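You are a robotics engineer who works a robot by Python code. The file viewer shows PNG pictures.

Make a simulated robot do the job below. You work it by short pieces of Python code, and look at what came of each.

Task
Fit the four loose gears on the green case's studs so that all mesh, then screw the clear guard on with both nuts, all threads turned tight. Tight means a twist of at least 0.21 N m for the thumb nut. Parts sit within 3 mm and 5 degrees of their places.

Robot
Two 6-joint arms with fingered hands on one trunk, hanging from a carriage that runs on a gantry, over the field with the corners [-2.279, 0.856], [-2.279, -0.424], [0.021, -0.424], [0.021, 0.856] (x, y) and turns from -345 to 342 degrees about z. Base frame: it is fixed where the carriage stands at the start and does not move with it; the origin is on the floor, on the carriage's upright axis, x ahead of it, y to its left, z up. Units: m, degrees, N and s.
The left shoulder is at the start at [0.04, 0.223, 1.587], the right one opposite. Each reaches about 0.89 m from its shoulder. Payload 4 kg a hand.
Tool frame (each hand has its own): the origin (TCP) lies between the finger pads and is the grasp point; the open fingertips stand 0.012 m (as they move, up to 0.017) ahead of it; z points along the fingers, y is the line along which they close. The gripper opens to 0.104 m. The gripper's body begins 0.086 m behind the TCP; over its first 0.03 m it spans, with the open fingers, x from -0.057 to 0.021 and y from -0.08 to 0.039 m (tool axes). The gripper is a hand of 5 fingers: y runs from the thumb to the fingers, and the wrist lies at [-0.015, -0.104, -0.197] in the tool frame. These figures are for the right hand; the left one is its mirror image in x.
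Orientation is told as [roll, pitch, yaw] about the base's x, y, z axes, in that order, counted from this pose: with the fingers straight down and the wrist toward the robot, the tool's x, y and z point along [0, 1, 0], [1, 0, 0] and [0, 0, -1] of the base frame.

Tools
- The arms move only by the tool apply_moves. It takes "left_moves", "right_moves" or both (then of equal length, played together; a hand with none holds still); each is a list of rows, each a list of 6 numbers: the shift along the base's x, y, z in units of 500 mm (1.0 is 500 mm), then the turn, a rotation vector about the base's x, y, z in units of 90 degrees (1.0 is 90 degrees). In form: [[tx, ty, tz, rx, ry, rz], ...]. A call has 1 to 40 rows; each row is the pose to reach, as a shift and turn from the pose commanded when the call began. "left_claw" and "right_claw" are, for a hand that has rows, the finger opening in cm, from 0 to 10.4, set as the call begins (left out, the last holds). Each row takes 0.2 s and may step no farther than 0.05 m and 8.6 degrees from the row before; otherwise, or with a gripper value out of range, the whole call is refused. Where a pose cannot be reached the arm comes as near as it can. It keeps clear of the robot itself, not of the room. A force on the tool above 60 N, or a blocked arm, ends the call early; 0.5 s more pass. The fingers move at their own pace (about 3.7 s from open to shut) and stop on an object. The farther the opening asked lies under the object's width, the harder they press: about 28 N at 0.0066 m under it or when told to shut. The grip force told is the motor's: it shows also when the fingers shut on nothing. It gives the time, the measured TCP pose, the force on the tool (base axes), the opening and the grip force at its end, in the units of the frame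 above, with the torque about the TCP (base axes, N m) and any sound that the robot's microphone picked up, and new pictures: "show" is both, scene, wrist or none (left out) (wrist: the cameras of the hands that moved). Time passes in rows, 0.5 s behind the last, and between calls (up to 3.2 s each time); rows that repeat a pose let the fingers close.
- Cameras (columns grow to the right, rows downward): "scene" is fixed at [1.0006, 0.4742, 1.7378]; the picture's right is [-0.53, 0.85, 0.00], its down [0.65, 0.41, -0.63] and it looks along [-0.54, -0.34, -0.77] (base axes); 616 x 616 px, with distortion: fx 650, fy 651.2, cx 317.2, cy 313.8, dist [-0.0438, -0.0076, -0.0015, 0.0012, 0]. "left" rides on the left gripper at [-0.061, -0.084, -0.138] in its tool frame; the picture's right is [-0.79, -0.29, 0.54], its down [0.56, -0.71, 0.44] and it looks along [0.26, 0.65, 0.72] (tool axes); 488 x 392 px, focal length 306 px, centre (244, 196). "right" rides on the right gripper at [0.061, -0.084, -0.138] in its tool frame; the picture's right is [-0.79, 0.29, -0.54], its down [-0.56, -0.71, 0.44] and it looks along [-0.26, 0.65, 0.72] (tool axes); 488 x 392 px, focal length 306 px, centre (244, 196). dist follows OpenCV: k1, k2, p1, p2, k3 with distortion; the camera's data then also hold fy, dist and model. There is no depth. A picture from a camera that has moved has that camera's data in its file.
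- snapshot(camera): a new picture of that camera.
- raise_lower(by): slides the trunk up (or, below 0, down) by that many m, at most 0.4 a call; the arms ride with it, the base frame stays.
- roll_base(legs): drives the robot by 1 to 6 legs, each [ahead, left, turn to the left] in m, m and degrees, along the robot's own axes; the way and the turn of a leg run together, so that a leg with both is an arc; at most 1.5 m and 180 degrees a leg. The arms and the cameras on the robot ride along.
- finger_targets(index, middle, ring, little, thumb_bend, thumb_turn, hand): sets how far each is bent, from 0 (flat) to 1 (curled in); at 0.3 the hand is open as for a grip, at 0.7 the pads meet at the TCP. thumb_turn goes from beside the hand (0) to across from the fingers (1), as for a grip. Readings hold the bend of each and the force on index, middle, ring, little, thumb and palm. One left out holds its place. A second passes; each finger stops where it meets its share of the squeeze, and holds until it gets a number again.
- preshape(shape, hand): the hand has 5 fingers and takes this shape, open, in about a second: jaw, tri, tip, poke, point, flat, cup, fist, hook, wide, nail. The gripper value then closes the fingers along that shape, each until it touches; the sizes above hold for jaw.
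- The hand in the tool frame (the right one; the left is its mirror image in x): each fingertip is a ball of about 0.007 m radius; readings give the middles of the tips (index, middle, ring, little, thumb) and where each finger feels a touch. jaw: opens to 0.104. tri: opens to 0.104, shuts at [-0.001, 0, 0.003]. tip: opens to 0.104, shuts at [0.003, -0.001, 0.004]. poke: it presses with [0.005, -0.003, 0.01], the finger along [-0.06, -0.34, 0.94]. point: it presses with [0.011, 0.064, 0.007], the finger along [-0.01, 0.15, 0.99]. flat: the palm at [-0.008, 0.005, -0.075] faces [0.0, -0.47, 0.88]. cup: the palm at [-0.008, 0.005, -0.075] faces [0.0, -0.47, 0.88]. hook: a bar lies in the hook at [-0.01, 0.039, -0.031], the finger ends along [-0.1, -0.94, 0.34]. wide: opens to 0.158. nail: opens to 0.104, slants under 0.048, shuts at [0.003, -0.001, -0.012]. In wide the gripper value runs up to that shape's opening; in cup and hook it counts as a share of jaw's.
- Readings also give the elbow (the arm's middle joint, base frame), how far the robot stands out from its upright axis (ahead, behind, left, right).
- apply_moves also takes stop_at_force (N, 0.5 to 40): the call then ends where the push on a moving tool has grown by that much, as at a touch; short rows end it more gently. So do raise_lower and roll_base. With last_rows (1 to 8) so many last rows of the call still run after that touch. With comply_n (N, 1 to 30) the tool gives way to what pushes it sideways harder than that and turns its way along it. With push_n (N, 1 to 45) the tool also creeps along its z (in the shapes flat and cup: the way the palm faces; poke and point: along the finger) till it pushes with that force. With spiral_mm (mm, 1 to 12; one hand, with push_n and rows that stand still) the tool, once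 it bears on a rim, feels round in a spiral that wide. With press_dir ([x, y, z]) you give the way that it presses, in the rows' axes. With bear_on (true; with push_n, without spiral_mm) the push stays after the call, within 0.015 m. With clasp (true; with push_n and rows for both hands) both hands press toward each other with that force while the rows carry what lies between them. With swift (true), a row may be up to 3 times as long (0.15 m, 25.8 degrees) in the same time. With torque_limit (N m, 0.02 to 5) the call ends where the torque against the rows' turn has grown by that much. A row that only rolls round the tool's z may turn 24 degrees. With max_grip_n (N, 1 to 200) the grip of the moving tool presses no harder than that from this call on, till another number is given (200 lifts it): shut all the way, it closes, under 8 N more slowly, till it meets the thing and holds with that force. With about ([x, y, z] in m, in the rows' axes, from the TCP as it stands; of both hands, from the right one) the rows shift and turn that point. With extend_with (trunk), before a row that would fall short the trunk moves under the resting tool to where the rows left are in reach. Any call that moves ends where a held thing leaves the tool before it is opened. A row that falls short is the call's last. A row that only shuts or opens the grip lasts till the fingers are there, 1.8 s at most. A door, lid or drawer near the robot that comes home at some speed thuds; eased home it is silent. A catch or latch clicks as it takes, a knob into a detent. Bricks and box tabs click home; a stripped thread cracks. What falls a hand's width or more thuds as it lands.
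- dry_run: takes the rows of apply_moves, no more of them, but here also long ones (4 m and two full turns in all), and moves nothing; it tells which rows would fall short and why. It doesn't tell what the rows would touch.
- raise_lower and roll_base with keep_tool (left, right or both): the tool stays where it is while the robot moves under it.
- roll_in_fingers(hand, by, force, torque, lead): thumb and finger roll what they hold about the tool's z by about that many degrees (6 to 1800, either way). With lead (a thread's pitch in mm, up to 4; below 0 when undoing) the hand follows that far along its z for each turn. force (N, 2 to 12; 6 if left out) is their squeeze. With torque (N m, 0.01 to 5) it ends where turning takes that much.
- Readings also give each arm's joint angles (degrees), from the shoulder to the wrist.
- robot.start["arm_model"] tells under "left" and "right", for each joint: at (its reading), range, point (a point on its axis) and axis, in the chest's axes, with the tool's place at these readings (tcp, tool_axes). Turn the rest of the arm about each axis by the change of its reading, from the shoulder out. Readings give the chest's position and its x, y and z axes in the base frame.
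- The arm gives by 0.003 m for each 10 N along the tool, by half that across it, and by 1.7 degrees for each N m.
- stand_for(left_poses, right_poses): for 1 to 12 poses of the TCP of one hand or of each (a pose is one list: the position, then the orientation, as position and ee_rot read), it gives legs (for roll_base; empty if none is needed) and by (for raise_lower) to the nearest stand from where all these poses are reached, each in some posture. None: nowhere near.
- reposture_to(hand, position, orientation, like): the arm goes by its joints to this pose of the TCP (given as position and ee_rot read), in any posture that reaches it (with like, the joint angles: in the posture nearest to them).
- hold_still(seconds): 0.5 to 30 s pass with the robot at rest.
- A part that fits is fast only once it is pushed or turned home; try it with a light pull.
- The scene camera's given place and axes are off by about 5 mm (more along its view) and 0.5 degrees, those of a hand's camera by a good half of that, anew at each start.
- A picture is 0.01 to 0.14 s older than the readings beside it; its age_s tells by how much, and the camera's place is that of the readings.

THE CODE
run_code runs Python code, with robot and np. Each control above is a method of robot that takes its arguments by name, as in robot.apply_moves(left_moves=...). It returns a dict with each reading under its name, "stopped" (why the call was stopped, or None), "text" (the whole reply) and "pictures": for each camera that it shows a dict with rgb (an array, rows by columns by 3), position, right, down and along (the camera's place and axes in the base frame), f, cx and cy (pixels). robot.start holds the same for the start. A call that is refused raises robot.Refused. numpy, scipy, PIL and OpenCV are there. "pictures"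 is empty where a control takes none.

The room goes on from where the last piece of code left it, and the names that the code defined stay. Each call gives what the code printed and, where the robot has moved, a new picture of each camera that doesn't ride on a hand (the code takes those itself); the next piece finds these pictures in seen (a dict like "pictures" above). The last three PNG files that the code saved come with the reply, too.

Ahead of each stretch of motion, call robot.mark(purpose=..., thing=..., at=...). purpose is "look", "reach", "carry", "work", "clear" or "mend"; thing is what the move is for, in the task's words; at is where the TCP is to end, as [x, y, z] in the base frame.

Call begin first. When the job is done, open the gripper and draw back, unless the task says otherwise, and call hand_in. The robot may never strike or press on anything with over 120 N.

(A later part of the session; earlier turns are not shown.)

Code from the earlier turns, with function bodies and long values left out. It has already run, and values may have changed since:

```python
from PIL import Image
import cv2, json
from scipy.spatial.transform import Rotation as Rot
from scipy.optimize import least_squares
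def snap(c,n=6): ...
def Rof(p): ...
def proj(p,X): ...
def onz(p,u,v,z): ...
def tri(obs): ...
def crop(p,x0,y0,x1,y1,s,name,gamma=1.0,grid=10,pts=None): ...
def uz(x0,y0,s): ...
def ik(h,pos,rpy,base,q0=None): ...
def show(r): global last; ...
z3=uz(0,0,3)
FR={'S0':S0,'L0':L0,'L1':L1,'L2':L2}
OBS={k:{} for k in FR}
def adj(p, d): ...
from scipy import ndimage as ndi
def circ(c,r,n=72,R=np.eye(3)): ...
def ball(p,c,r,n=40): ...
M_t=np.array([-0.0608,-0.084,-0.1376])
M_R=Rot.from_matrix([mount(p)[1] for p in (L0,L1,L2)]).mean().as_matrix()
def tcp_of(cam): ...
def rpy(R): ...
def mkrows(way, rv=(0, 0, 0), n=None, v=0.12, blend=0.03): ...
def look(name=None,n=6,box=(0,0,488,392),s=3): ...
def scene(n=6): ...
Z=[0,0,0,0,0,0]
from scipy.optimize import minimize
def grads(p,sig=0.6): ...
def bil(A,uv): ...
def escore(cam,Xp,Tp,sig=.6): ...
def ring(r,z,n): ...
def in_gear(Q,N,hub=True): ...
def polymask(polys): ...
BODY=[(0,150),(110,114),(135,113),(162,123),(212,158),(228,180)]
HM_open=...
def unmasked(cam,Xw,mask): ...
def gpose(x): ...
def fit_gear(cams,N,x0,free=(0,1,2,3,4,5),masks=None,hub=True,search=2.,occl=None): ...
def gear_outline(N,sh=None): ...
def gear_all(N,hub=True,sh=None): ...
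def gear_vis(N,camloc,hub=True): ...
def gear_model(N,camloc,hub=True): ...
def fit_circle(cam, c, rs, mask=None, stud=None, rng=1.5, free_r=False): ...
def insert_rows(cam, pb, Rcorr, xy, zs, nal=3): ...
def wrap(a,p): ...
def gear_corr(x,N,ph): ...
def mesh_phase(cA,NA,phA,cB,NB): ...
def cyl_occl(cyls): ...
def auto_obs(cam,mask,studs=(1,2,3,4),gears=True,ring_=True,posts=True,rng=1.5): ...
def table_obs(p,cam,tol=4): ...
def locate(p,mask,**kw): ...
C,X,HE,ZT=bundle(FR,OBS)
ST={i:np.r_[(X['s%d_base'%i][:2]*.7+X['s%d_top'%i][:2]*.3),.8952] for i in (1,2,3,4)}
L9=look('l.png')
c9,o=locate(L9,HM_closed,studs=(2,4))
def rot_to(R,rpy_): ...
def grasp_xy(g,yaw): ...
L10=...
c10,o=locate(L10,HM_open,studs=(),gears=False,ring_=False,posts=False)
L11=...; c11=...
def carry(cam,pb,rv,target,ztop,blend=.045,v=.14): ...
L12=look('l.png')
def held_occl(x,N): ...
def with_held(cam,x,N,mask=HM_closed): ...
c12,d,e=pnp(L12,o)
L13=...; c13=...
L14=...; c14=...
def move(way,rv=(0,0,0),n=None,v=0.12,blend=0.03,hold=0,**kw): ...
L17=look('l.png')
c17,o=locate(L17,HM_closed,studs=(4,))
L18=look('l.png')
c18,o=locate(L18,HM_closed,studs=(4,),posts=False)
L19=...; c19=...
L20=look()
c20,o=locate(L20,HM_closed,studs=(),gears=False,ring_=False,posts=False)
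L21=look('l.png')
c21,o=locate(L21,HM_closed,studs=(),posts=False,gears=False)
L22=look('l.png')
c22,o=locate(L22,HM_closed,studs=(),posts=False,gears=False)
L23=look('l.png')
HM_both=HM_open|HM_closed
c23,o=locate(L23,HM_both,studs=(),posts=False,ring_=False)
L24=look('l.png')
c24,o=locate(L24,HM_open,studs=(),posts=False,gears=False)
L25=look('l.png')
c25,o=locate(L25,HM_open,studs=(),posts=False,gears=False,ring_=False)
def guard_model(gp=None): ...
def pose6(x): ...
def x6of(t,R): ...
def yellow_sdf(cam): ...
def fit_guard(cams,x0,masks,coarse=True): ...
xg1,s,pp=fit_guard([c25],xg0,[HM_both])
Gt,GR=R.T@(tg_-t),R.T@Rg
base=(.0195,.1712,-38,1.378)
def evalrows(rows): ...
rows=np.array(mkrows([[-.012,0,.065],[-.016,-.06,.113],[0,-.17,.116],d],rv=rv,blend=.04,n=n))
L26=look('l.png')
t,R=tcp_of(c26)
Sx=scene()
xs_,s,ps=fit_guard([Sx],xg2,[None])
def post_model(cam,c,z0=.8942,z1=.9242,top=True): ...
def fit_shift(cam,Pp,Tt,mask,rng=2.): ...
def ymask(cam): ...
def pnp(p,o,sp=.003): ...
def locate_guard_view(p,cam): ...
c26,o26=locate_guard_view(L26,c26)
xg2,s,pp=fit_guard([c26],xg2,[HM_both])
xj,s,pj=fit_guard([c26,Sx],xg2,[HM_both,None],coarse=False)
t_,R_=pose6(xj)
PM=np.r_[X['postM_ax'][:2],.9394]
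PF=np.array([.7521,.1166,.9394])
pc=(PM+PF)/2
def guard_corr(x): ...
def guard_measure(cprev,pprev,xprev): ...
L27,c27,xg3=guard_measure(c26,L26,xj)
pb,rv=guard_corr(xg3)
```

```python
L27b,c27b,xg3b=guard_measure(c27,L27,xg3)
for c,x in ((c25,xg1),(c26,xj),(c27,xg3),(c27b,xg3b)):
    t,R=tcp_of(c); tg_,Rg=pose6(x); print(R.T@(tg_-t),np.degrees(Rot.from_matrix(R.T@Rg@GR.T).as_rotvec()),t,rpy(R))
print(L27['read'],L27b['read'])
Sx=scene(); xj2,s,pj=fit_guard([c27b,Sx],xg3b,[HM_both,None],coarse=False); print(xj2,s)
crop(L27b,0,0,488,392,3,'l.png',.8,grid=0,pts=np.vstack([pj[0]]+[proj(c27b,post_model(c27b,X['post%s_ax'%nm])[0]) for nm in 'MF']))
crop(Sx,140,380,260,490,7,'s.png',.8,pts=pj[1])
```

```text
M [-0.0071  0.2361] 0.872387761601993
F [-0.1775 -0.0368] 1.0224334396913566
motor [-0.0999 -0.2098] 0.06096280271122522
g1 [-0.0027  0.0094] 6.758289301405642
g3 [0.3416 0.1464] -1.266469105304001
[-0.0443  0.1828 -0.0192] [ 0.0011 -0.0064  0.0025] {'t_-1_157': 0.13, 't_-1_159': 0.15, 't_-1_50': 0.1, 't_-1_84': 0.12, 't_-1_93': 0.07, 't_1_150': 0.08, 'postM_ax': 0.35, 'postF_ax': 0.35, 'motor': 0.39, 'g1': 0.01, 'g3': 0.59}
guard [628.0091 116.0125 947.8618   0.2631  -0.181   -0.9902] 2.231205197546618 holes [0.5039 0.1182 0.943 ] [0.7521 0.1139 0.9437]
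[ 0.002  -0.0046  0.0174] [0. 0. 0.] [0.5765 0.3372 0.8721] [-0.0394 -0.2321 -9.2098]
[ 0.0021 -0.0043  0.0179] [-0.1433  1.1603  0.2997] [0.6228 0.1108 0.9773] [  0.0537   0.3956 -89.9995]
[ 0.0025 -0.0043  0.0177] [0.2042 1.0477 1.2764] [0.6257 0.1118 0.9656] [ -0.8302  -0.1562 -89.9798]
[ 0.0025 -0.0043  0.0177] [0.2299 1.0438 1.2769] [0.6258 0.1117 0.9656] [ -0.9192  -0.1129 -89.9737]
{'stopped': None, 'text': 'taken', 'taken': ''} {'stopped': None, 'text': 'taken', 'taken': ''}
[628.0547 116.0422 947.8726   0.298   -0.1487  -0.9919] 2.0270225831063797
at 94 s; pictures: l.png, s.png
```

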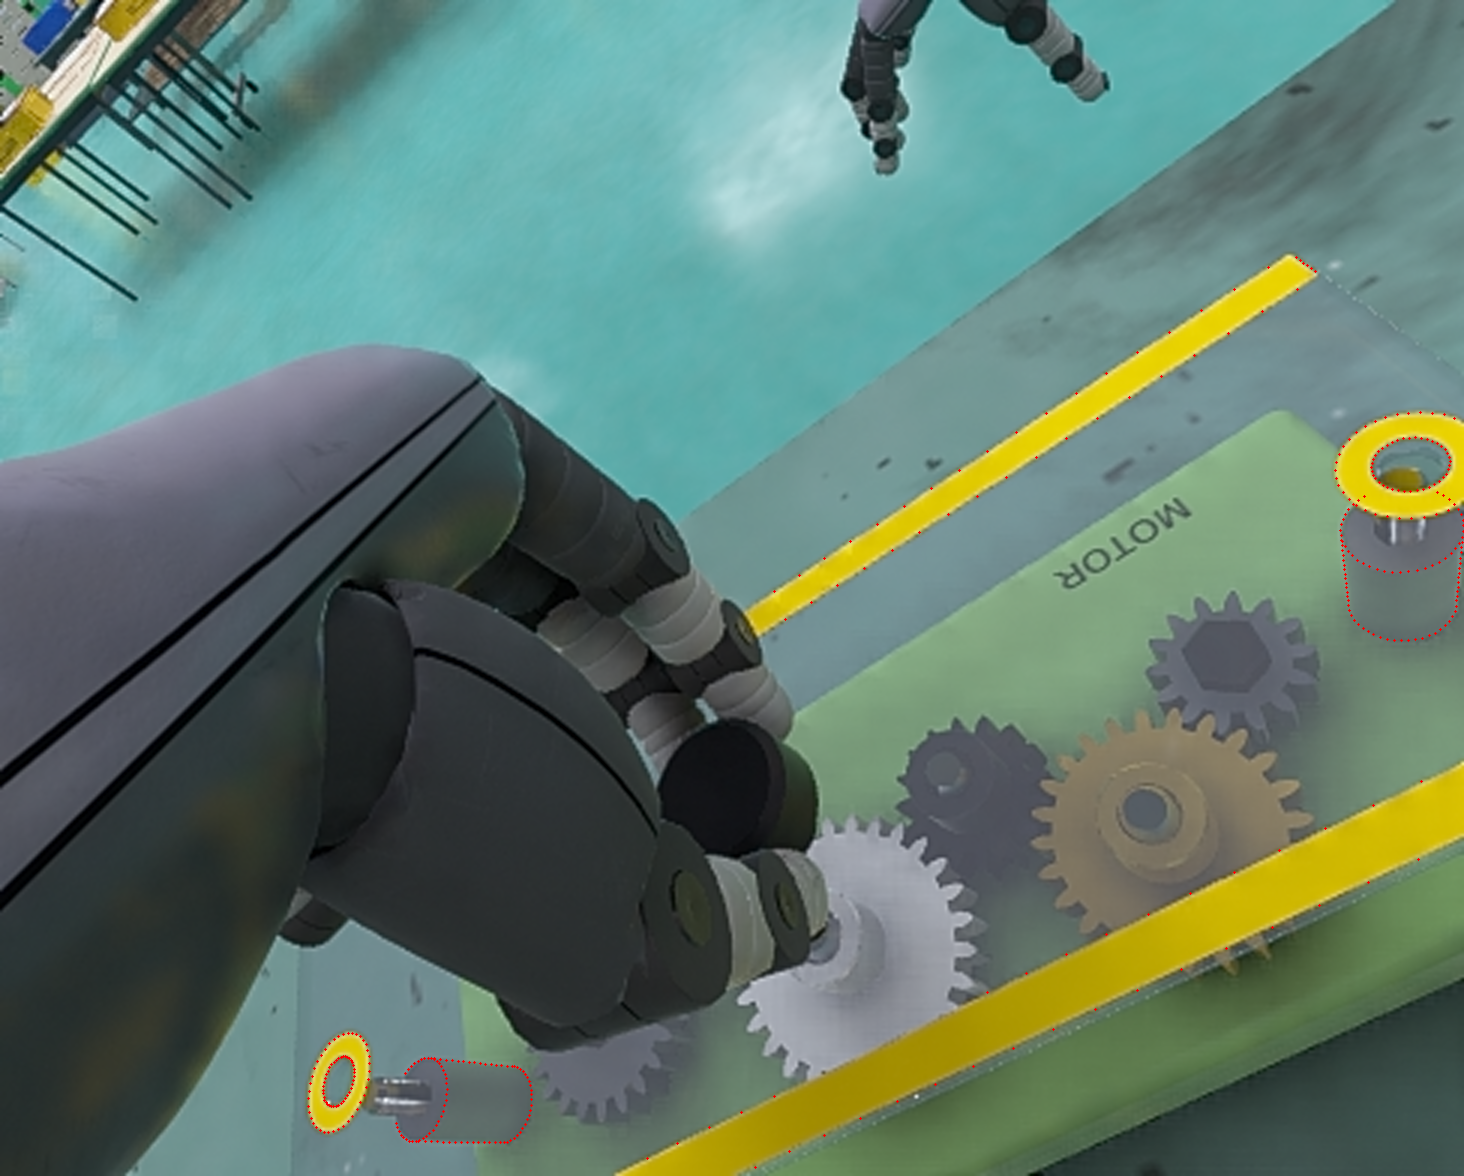

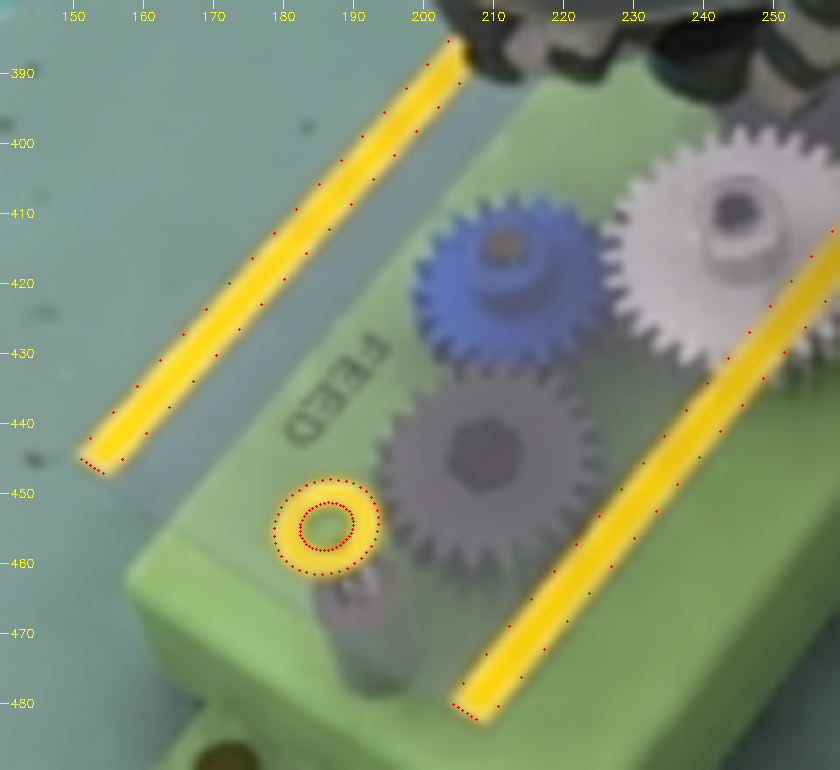

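```python
pb,rv=guard_corr(xj2); print(pb,rv)
r=show(robot.apply_moves(left_moves=insert_rows(c27b,pb,rv,pc[:2],[.9428,.9418,.9406,.9394,.938,.9366,.9355],nal=1),stop_at_force=4))
L28,c28,xg4=guard_measure(c27b,L27b,xj2)
pb,rv=guard_corr(xg4); print(pb,rv)
if r['stopped'] is None and np.linalg.norm(pb[:2]-pc[:2])<.0014 and np.abs(rv[1:]).max()<.55:
    zs=[pb[2]-.002,.931,.928,.926,.9247,.9238,.923,.9224]
    r=show(robot.apply_moves(left_moves=insert_rows(c28,pb,rv*.7,pc[:2],zs,nal=2),stop_at_force=6))
    L28,c28,xg4=guard_measure(c28,L28,xg4)
crop(L28,0,0,488,392,3,'l.png',.8,grid=0)
```

```text
[0.6281 0.1161 0.9434] [-0.2994  0.1458  1.0888]
t 96.3 stopped: None | pos [0.628, 0.1164, 0.9564] rot [-1.4, -0.6, -89.0] F [0.8, -0.5, -1.9] T [-0.01, -0.02, 0.02] open 0.0185 grip 15.2 ff [7.9, 7.3, 0.1, 0.0, 13.8, 0.0]
    {'left_touch': [[-0.0045, 0.0119, 0.0036], [0.0079, 0.0117, 0.0039], None, None, [0.0019, -0.0137, 0.0031]], "left joints allow a turn about the tool's z of": [50.0, -160.0]}
M [-0.4793 -0.8677] 0.8302947441926842
F [-1.8696 -1.1297] 0.9721328428557643
motor [-0.681  -1.2581] 0.05147292862193571
g1 [-0.5439 -1.0891] 6.713899013463027
g3 [-0.473  -1.0046] -1.3910141081514402
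[-0.1294  0.0598 -0.0134] [ 0.0012 -0.0057  0.0015] {'t_-1_157': 0.02, 't_-1_159': 0.09, 't_-1_48': 0.08, 't_-1_50': 0.15, 't_-1_84': 0.1, 't_1_150': 0.04, 'postM_ax': 0.23, 'postF_ax': 0.54, 'motor': 0.43, 'g1': 0.02, 'g3': 0.51}
guard [627.6647 116.6582 938.925   -0.1304  -0.0635   0.0567] 2.220585499276518 holes [0.5036 0.1165 0.9343] [0.7518 0.1168 0.9346]
[0.6277 0.1166 0.9344] [0.1303 0.0635 0.0402]
t 98.1 stopped: None | pos [0.6292, 0.1158, 0.9458] rot [-1.4, -0.5, -89.0] F [-2.4, 0.2, 2.0] T [0.02, 0.02, 0.07] open 0.0187 grip 15.2 ff [8.5, 6.7, 0.0, 0.1, 14.8, 0.1]
    {'left_touch': [[-0.0044, 0.0101, 0.0037], [0.0068, 0.0121, 0.0029], None, None, [0.002, -0.0149, 0.0033]], "left joints allow a turn about the tool's z of": [50.0, -170.0]}
M [-1.0332 -2.3096] 1.0490400583779451
F [ 0.321  -1.2477] 1.062492760416456
motor [-0.2164 -1.5748] 0.047603576924793986
g1 [ 0.0117 -1.2408] 6.738940255210131
g3 [ 0.5688 -1.0237] -1.2128667403805415
[-0.1312  0.0887 -0.0378] [ 0.0017 -0.0046  0.0012] {'t_-1_157': 0.15, 't_-1_159': 0.09, 't_-1_48': 0.11, 't_-1_50': 0.19, 't_-1_84': 0.08, 't_-1_94': 0.27, 't_1_150': 0.14, 't_1_16': 0.12, 'postM_ax': 2.04, 'postF_ax': 0.49, 'motor': 0.33, 'g1': 0.18, 'g3': 0.8}
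guard [628.5989 116.3285 928.6993  -0.0984  -0.0339   0.0579] 2.265573334121723 holes [0.5045 0.1162 0.9241] [0.7527 0.1164 0.9243]
at 98 s; pictures: scene, l.png
```

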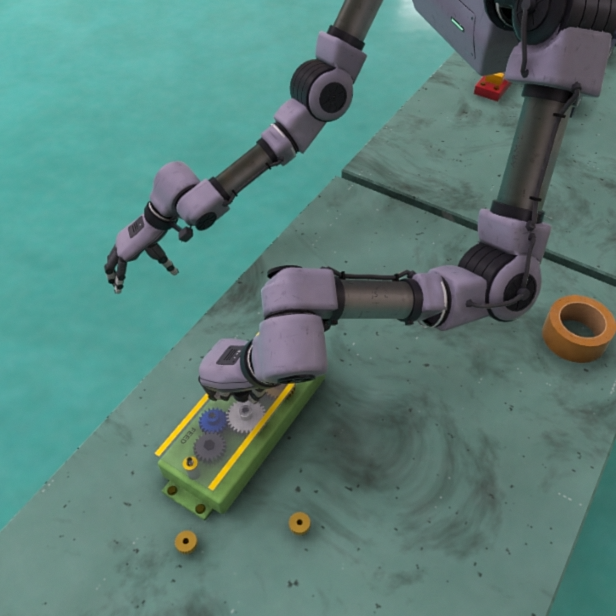

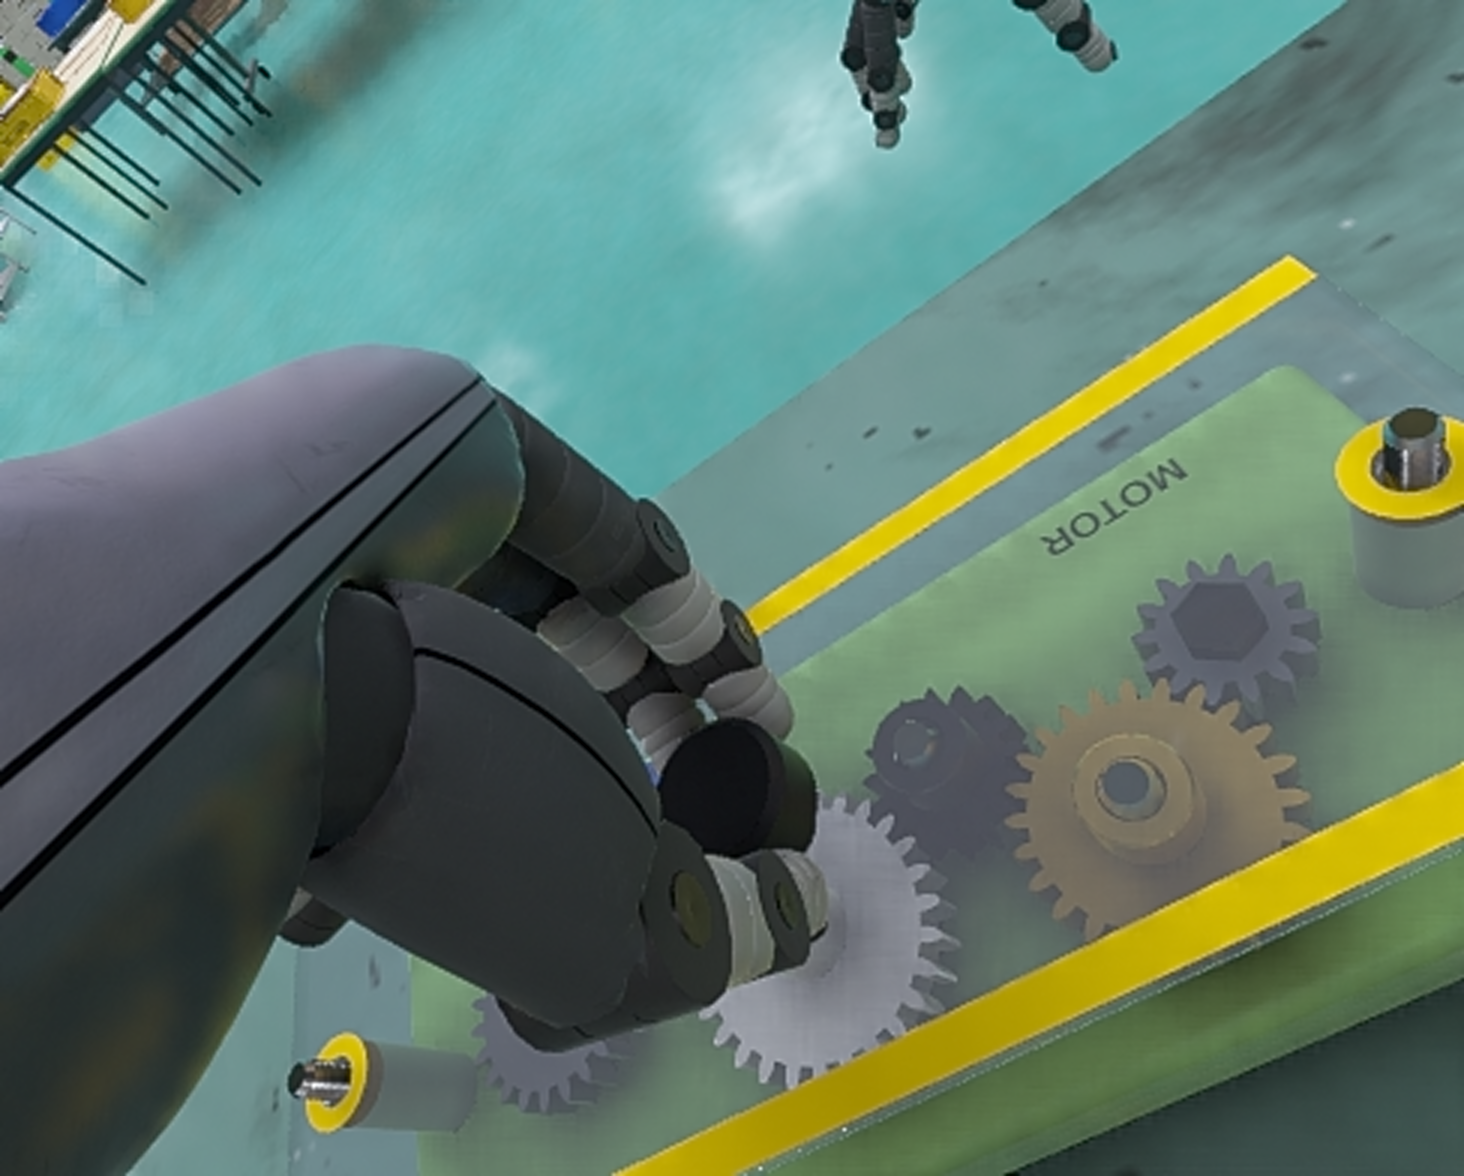

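```python
LOC=[(FR[f],C[f]) for f in FR if f[0]=='L']+[(L9,c9),(L10,c10),(L11,c11),(L12,c12),(L13,c13),(L14,c14),(L17,c17),(L18,c18),(L19,c19),(L20,c20),(L21,c21),(L22,c22),(L23,c23),(L24,c24),(L25,c25),(L26,c26),(L27b,c27b),(L28,c28)]
A_=[];b_=[]
for p,c in LOC:
    Rt=Rof(p)@M_R.T; dd=c['position']-adj(p,HE)['position']; A_.append(np.hstack([Rt[:2,:2],np.eye(2)])); b_.append(dd[:2]); 
sol=np.linalg.lstsq(np.vstack(A_),np.concatenate(b_),rcond=None)[0]; print('tool xy offset of camera, world offset',sol,'res',np.std(np.vstack(A_)@sol-np.concatenate(b_)))
NP_=np.array([15.,4.1,12.])
def nut_model(camloc,np_=None):
    ro,ri,h=(NP_ if np_ is None else np_)/1000; d=camloc[:2]/np.linalg.norm(camloc[:2]); n_=np.array([-d[1],d[0]]); L=[ring(ro,0,90),ring(ri,0,50)]
    p_,t_=ring(ro,-h,90); k=p_[:,:2]@d>.1*ro; L.append((p_[k],t_[k]))
    for s in (1,-1): L.append((np.array([np.r_[s*ro*n_*.99+.13*ro*d,-z*h] for z in np.linspace(.1,.9,8)]),np.tile([0,0,1.],(8,1))))
    return np.vstack([x[0] for x in L]),np.vstack([x[1] for x in L])
def fit_nut(cams,x0,masks,free=(0,1,2,3,4),search=2.,shape=False):
    x=np.r_[np.array(x0,float)[:5],0]; free=list(free)
    def prep(x):
        t_,R_=pose6(x); cl=[R_.T@(c['position']-t_) for c in cams]; return cl,[unmasked(c,nut_model(l_)[0]@R_.T+t_,m) for c,l_,m in zip(cams,cl,masks)]
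    def sc(x,np_=None,sig=.6):
        t_,R_=pose6(x); o=0
        for c,l_,ok in zip(cams,cl,oks):
            Pp,Tt=nut_model(l_,np_); o+=escore(c,Pp[ok]@R_.T+t_,Tt[ok]@R_.T,sig).mean()
        return o/len(cams)
    cl,oks=prep(x)
    if search:
        gs=np.arange(-search,search+.01,.5); x=max([x+[i,j,0,0,0,0] for i in gs for j in gs],key=lambda y:sc(y,None,1.))
    np_=NP_.copy()
    for it in range(2):
        cl,oks=prep(x); n=len(free)+3*shape
        def f(v): y=x.copy(); y[free]+=v[:len(free)]; return -sc(y,np_+v[len(free):] if shape else None)
        s=minimize(f,np.zeros(n),method='Nelder-Mead',options=dict(initial_simplex=np.vstack([np.zeros(n),np.eye(n)*.6]),xatol=.01,fatol=1e-6,maxfev=1200)); x[free]+=s.x[:len(free)]
        if shape: np_+=s.x[len(free):]
    t_,R_=pose6(x); pp=[proj(c,nut_model(l_,np_)[0][ok]@R_.T+t_) for c,l_,ok in zip(cams,cl,oks)]
    return (x,-s.fun,pp,np_) if shape else (x,-s.fun,pp)
xnB,s,pp,NP_=fit_nut([c23,c24,c25,C['L0'],C['S0']],np.r_[X['nutB']*1000,0,0],[None]*5,free=(0,1,2),search=0,shape=True); print(xnB,s,NP_)
Sx=scene()
xnA,s,pa=fit_nut([Sx,C['L0'],C['L1']],np.r_[X['nutA'][:2]*1000,xnB[2],0,0],[None]*3,free=(0,1),search=1); print(xnA,s)
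Image.fromarray(np.hstack([crop(L25,210,68,260,118,12,None,.7,pts=pp[2]),crop(L23,140,342,190,392,12,None,.7,pts=pp[0])])).save('s.png')
t,R=tcp_of(c28); print(t,rpy(R))
for yaw in (-15,-25,-35): print(yaw,*ik('left',[.829,.159,.864],[0,0,yaw],base))
for yaw in (60,40,20,0,-40,-80,-100): print('F',yaw,*ik('left',[.752,.118,.95],[0,0,yaw],base))
for yaw in (0,-20,-40,-80,-100,-120): print('M',yaw,*ik('left',[.504,.118,.95],[0,0,yaw],base))
```

```text
tool xy offset of camera, world offset [ 0.0004  0.0041 -0.004  -0.0003] res 0.0005717913931922687
[722.3823 274.7193 866.188    0.       0.       0.    ] 1.8346649214516568 [14.5221  3.9698 12.0475]
[828.3881 157.4334 866.188    0.       0.       0.    ] 1.9261254930073326
[0.6265 0.1121 0.9463] [ -1.3044  -0.4428 -88.9644]
-15 [ 38.  17.   0.  39.   5. -43.  14.] 0.0 [0.431 0.262 1.14 ]
-25 [ 39.  19.   0.  39.  17. -43.  -3.] 0.0 [0.438 0.269 1.146]
-35 [ 42.  21.   0.  35.  28. -44. -20.] 0.0 [0.451 0.272 1.159]
F 60 [ 45.   3.   0.  43. -35. -91.  96.] 0.0 [0.406 0.174 1.155]
F 40 [ 36.   4.   0.  58. -33. -85.  76.] 0.0 [0.382 0.2   1.12 ]
F 20 [ 30.   6.   0.  68. -25. -78.  57.] 0.0 [0.368 0.228 1.098]
F 0 [ 26.  10.   0.  76. -13. -72.  37.] 0.0 [0.364 0.258 1.088]
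F -40 [ 25.  19.   0.  80.  22. -69.  -6.] 0.0 [0.388 0.311 1.097]
F -80 [ 35.  25.   0.  65.  50. -79. -52.] 0.0 [0.439 0.31  1.141]
F -100 [ 47.  24.   0.  46.  52. -87. -78.] 0.0 [0.472 0.278 1.185]
M 0 [ -5. -19.   0. 117. -38. -77.  28.] 0.0 [0.119 0.232 1.052]
M -20 [ -7. -13.   0. 122. -20. -78.  10.] 0.0 [0.133 0.269 1.041]
M -40 [ -8.  -3.   0. 125.  -1. -81.  -4.] 0.0 [0.164 0.317 1.033]
M -80 [ -5.  17.   0. 124.  38. -85. -28.] 0.0 [0.253 0.4   1.048]
M -100 [ -0.  22.   0. 119.  52. -91. -43.] 0.0 [0.29  0.403 1.058]
M -120 [   6.   21.    0.  113.   60. -102.  -60.] 0.0 [0.316 0.381 1.063]
at 98 s; pictures: s.png
```

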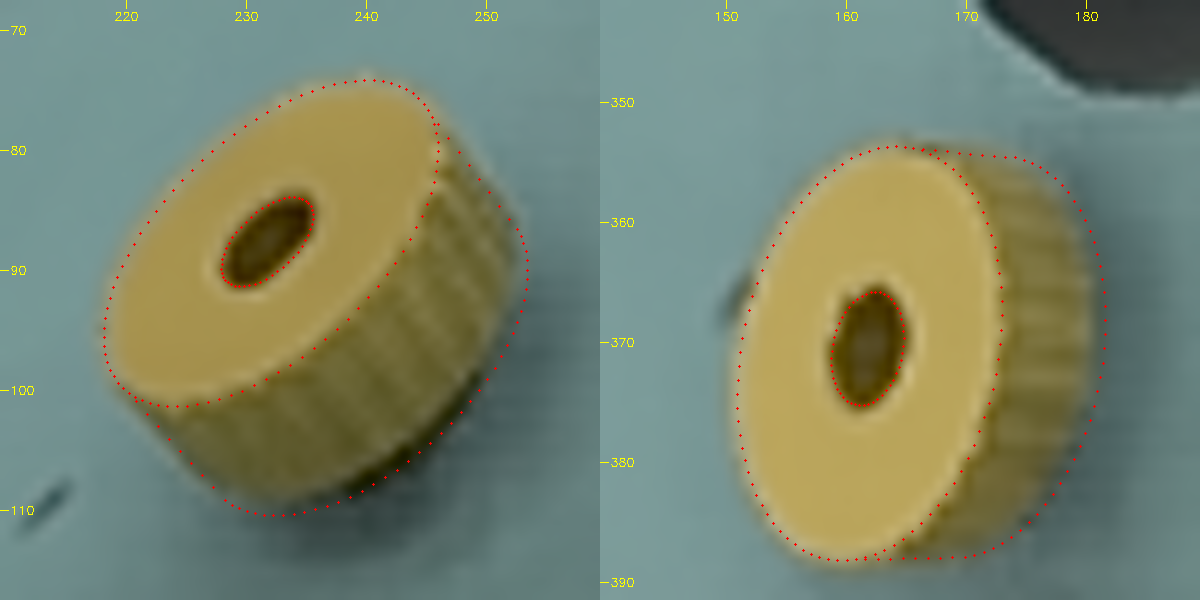

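```python
DEL=np.array([.0004,.0041,0]); WOFF=np.array([-.004,-.0003,0]); M_t=M_t+DEL
def look(name=None,n=6,box=(0,0,488,392),s=3):
    p=snap('left',n); p['r']=last; p['position']=p['position']+(Rof(p)@M_R.T)@DEL+WOFF
    if name: crop(p,*box,s,name,0.8,grid=20)
    return p
NP_=np.array([14.7,4.0,10.])
t,R=tcp_of(c28); print(t)
robot.mark(purpose='clear',thing='clear guard',at=[float(t[0]+.02),float(t[1]),float(t[2]+.04)])
r=show(robot.apply_moves(left_moves=[Z]*3,left_claw=4.0))
assert r['left_opening']>.03
d1=np.array([.02,.005,.042])
r=move([[0,0,.028],d1],rv=rot_to(R,[0,0,-84]),blend=.012,n=5)
r=show(robot.preshape(shape='tip',hand='left'))
GRIPOFF=np.array([-.0036,-.0005,0]); YA=-25
tg=np.r_[grasp_xy(xnA[:2]/1000,YA),.888]; d=tg-(t+d1)
robot.mark(purpose='reach',thing='thumb nut',at=[float(tg[0]),float(tg[1]),.8655])
r=move([[d[0],d[1],-.005],d],rv=[0,0,YA+84],blend=.04,n=15,left_claw=4.2)
L29=look('l.png'); print(r['left_fingertips'])
c29,o=locate(L29,HM_open,studs=(),posts=False,gears=False,ring_=False); t,R=tcp_of(c29); print(t,rpy(R))
xn,s,pp=fit_nut([c29],xnA,[HM_open],free=(0,1)); print(xn,s)
crop(L29,200,200,330,340,7,'s.png',.7,pts=pp[0])
```

```text
[0.6261 0.1162 0.9463]
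t 100.2 stopped: None | pos [0.629, 0.1159, 0.9461] rot [-1.4, -0.5, -89.0] F [0.5, -0.2, 0.7] T [0.01, -0.02, 0.0] open 0.0389 grip 0.0 ff [0.0, 0.1, 0.0, 0.0, 0.0, 0.2]
    {'left_mean force': [-0.15, -0.04, -0.06], 'right_mean force': [-0.21, -0.18, 0.12], "left joints allow a turn about the tool's z of": [50.0, -170.0]}
t 101.6 stopped: None | pos [0.6479, 0.1184, 0.9869] rot [-0.2, 0.1, -84.0] F [-0.5, 0.4, -0.2] T [0.03, -0.02, -0.01] open 0.0391 grip 0.1 ff [0.0, 0.0, 0.1, 0.1, 0.0, 0.0]
    {"left joints allow a turn about the tool's z of": [50.0, -160.0]}
t 102.5 stopped: None | pos [0.6478, 0.1184, 0.9866] rot [-0.2, 0.0, -84.0] F [-0.9, 0.4, 0.5] T [-0.03, -0.02, 0.03] open 0.0966 grip 0.0 ff [0.0, 0.0, 0.0, 0.0, 0.1, 0.1]
t 106.0 stopped: None | pos [0.8334, 0.1597, 0.8882] rot [0.0, -0.1, -24.9] F [0.9, -0.1, -0.1] T [0.01, 0.0, -0.01] open 0.0425 grip 0.1 ff [0.1, 0.1, 0.0, 0.0, 0.0, 0.0]
    {"left joints allow a turn about the tool's z of": [20.0, -50.0]}
[[-0.0076, 0.0269, 0.0037], [0.0104, -0.0043, -0.0469], [0.0268, -0.0074, -0.0564], [0.0412, -0.0092, -0.0619], [0.0005, -0.0289, 0.0029]]
locate n 13 d [ 0.0229  0.1137 -0.0305] [-0.001   0.0006  0.0003] med 0.11 {}
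[0.829  0.1604 0.8864] [ -0.0079  -0.0019 -24.8762]
[828.2716 157.5869 866.188    0.       0.       0.    ] 1.6802084956895134
at 106 s; pictures: scene, l.png, s.png
```

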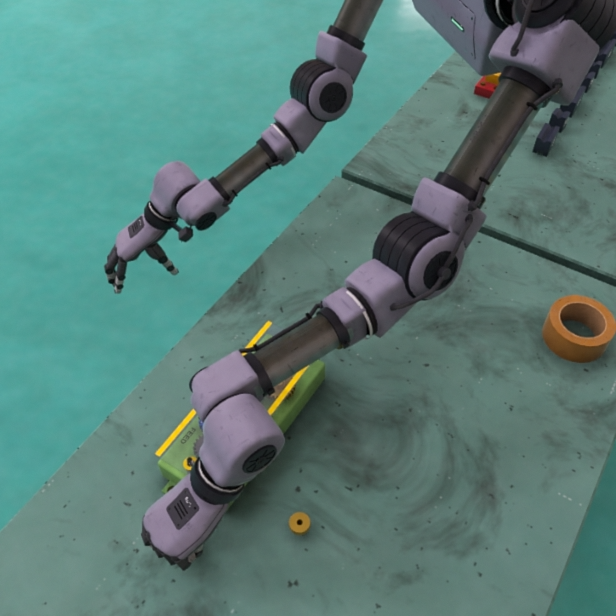

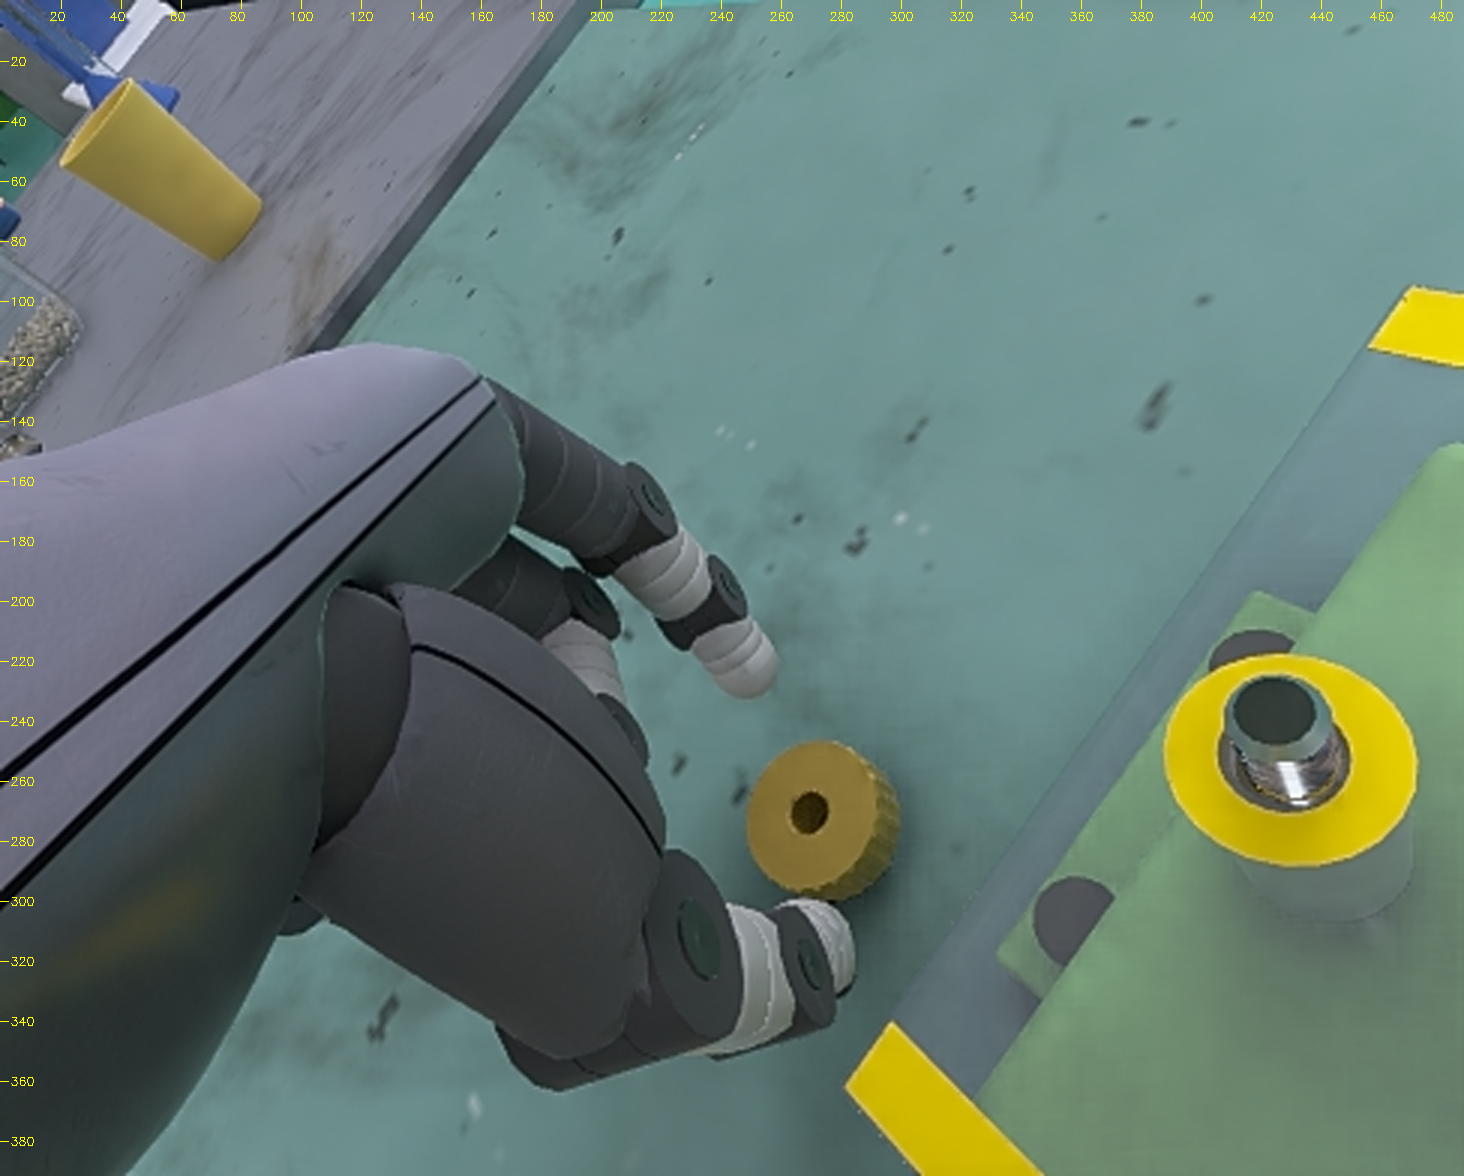

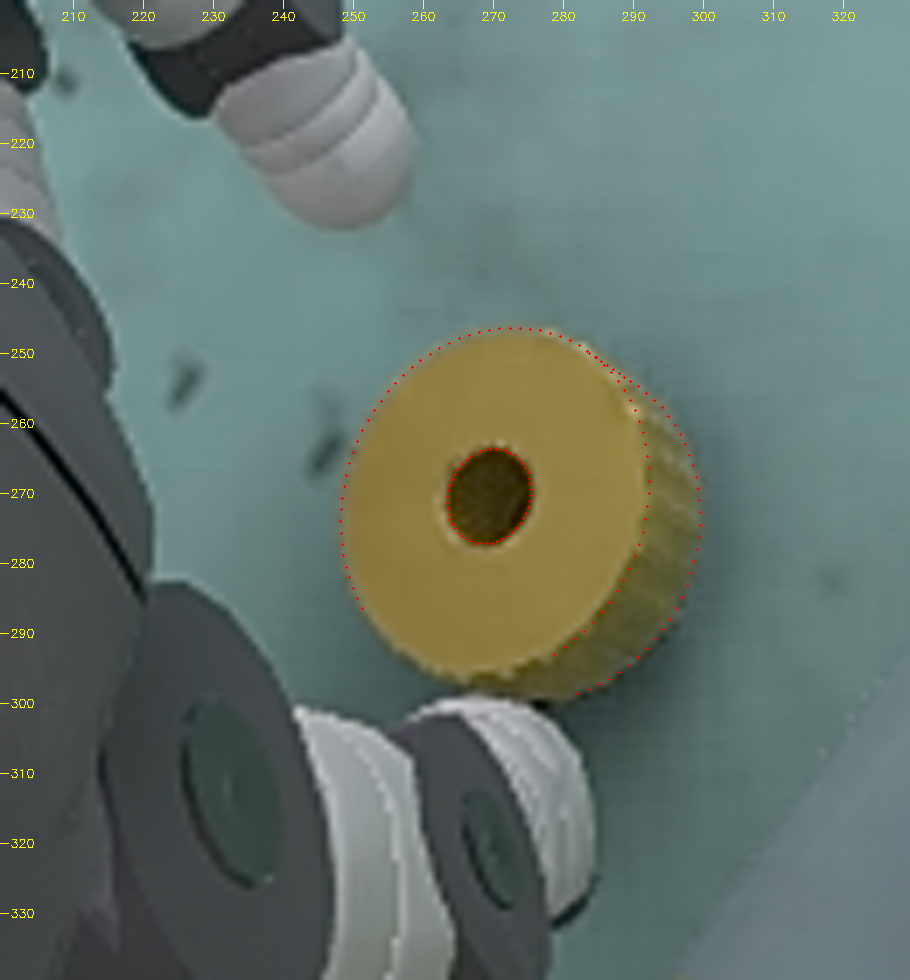

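```python
r_=fit_circle(c29,PF,[.00285],None,free_r=True); print(r_, onz(c29,*r_[0],.9394))
print('postF top',tri([(c29,*r_[0]),(C['S0'],*OBS['S0']['postF_top']),(C['L0'],*OBS['L0']['postF_top']),(c28,*z3(297,1083)),(c18,*z3(566,376))]))
print(fit_nut([c29],xn,[HM_open],free=(0,1),search=0,shape=True)[::3])
GRIPOFF=np.array([-.0034,-.0008,0])
d=np.r_[grasp_xy(xn[:2]/1000,rpy(R)[2]),.8657]-t; print(d)
r=move([[d[0],d[1],d[2]*.4],d],n=7,stop_at_force=4)
assert r['stopped'] is None
r=show(robot.apply_moves(left_moves=[Z]*3,left_claw=0,max_grip_n=9)); print(r['left_fingertips'])
L30=look()
c30,o=locate(L30,HM_open,studs=(),posts=False,gears=False,ring_=False); t,R=tcp_of(c30); print(t,rpy(R))
crop(L30,190,190,320,340,7,'l.png',.7)
```

```text
(array([424.0655, 236.4256]), np.float64(2.478014401863492), array([-0.1549,  0.1294,  0.4106])) [0.7521 0.1168 0.9394]
postF top (array([0.7522, 0.1168, 0.9387]), [np.float64(0.23), np.float64(0.41), np.float64(0.42), np.float64(0.85), np.float64(0.77)])
(array([828.2898, 157.6433, 866.188 ,   0.    ,   0.    ,   0.    ]), array([14.3643,  4.0992, 10.8815]))
[ 0.0014 -0.     -0.0207]
t 107.9 stopped: None | pos [0.8355, 0.158, 0.8646] rot [0.0, -0.1, -25.0] F [0.2, -0.1, -0.4] T [-0.02, -0.01, 0.02] open 0.0425 grip 0.1 ff [0.0, 0.0, 0.0, 0.0, 0.0, 0.1]
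    {"left joints allow a turn about the tool's z of": [10.0, -40.0]}
t 110.0 stopped: None | pos [0.8356, 0.1582, 0.8646] rot [0.0, -0.1, -25.0] F [0.9, 0.1, 0.4] T [-0.05, -0.04, -0.03] open 0.0244 grip 8.9 ff [8.1, 0.0, 0.1, 0.1, 8.1, 0.0]
    {'left_mean force': [-0.13, 0.06, 0.19], 'left_touch': [[-0.0053, 0.0131, 0.0033], None, None, None, [0.0006, -0.0164, 0.0036]], 'right_mean force': [0.05, 0.11, 0.05], "left joints allow a turn about the tool's z of": [10.0, -40.0]}
[[-0.0069, 0.0165, 0.0032], [0.0109, -0.0032, -0.056], [0.0268, -0.0061, -0.0654], [0.0423, -0.0096, -0.0677], [0.0013, -0.0212, 0.0033]]
locate n 11 d [0.0088 0.0759 0.0213] [-0.002   0.0004  0.001 ] med 0.07 {}
[0.8316 0.1597 0.8657] [  0.0455   0.0292 -24.9803]
at 110 s; pictures: scene, l.png
```

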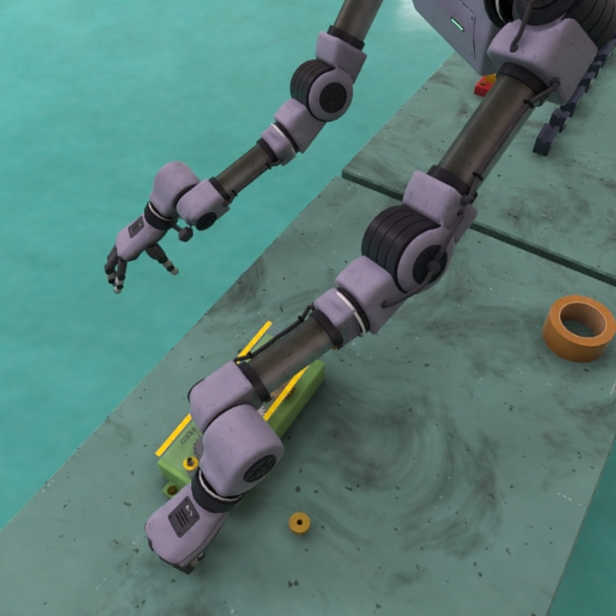

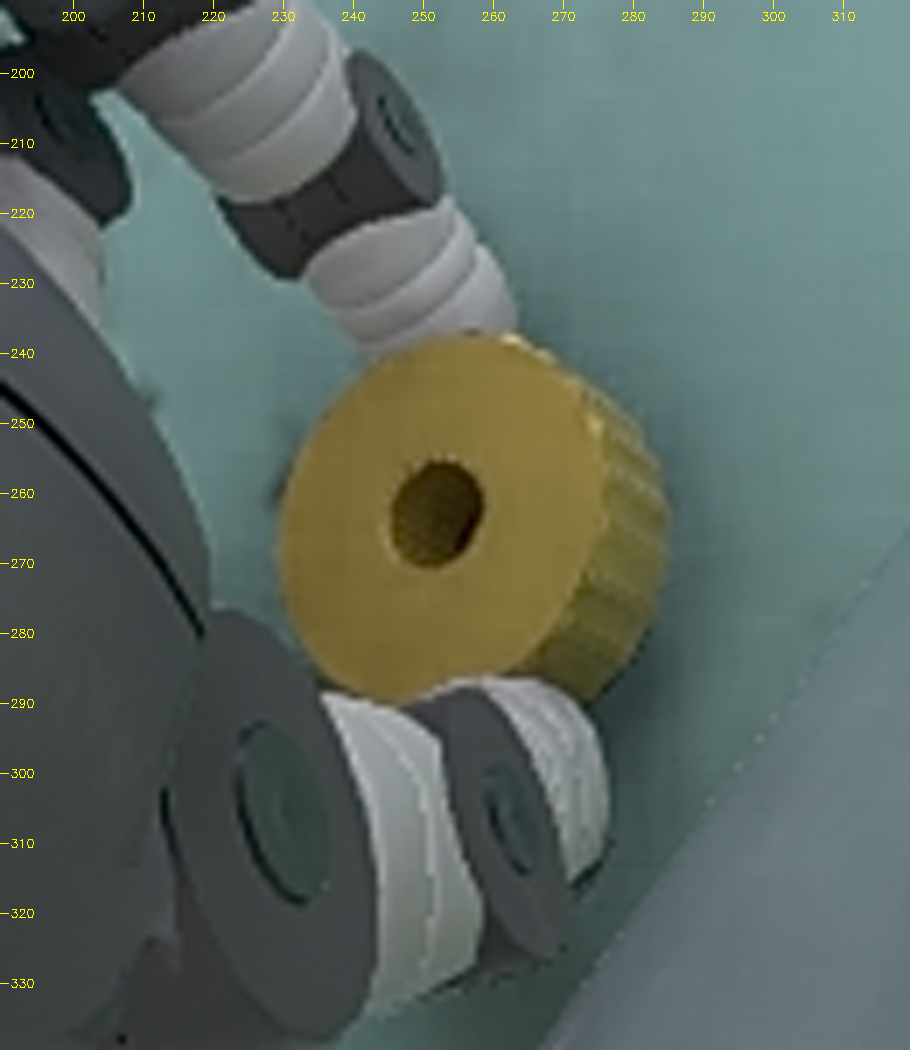

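```python
z7=uz(190,190,7)
HM_nut=polymask([BODY+[z7(380,45),z7(445,190),z7(520,310),z7(510,335),z7(450,330),z7(365,362),z7(220,205),z7(150,440),z7(215,605),z7(325,690),z7(480,675),z7(570,690),z7(612,790),z7(600,870),z7(570,960),z7(440,1012),z7(400,1050),(185,357),(135,330),(110,315),(50,391),(0,391)]])
xn1,s,pp,NP_=fit_nut([c30],xn,[HM_nut],free=(0,1),search=1.5,shape=True); print(xn1,s,NP_)
print(fit_nut([c30],xn1,[HM_nut],search=0)[:2])
NH=.0165
tn,Rn=pose6(xn1); Nt=R.T@(tn-t); print('nut top in tool',Nt)
rv=np.array([0,0,50.]); Rm=Rot.from_rotvec(np.radians(rv)).as_matrix()
d=np.r_[PF[:2],.9445+NH]-tn+(Rm-np.eye(3))@(t-tn)
n=14; rows=np.array(mkrows([[0,0,d[2]+.012],[d[0],d[1],d[2]+.012],d],n=n,blend=.035))
s_=np.clip((np.arange(1,n+1)-4)/(n-4),0,1); s_=3*s_**2-2*s_**3; rows[:,3:]=s_[:,None]*rv/90
tx=robot.dry_run(left_moves=rows.tolist())['text']; assert tx.startswith('every'),tx
robot.mark(purpose='carry',thing='thumb nut',at=[float(t[0]+d[0]),float(t[1]+d[1]),.953])
r=show(robot.apply_moves(left_moves=rows.tolist()))
L31=look('l.png')
c31,o=locate(L31,HM_both,studs=(),posts=False,gears=False,ring_=False); t,R=tcp_of(c31); print(t,rpy(R))
xn2,s,pp=fit_nut([c31],np.r_[(t+R@Nt)*1000,0,0],[HM_nut],search=1); print(xn2,s,R.T@(xn2[:3]/1000-t))
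crop(L31,190,190,340,380,6,'s.png',.7,pts=np.vstack([pp[0],proj(c31,post_model(c31,PF)[0])]))
```

```text
[829.4004 157.6552 866.188    0.       0.       0.    ] 1.668862901364991 [14.9571  4.152   9.6152]
(array([829.3714, 157.6522, 866.2306,   0.1093,   0.1236,   0.    ]), np.float64(1.6641654646376645))
nut top in tool [-0.0028 -0.0012 -0.0005]
t 113.3 stopped: None | pos [0.7554, 0.12, 0.9602] rot [0.1, -0.1, 25.5] F [0.0, 0.7, -0.2] T [-0.04, -0.03, -0.01] open 0.0244 grip 9.2 ff [8.2, 0.0, 0.0, 0.0, 8.1, 0.0]
    {'left_touch': [[-0.0065, 0.0125, 0.0037], None, None, None, [-0.0019, -0.0161, 0.0032]], "left joints allow a turn about the tool's z of": [130.0, -50.0]}
locate n 15 d [0.1624 0.1484 0.3475] [0.0002 0.001  0.0008] med 0.13 {}
[0.7521 0.12   0.9612] [ 0.0537 -0.0592 25.0176]
[752.2493 115.7371 962.2135  -0.9618   0.2381   0.    ] 1.7851577280124935 [-0.0039 -0.0017 -0.001 ]
at 113 s; pictures: scene, l.png, s.png
```

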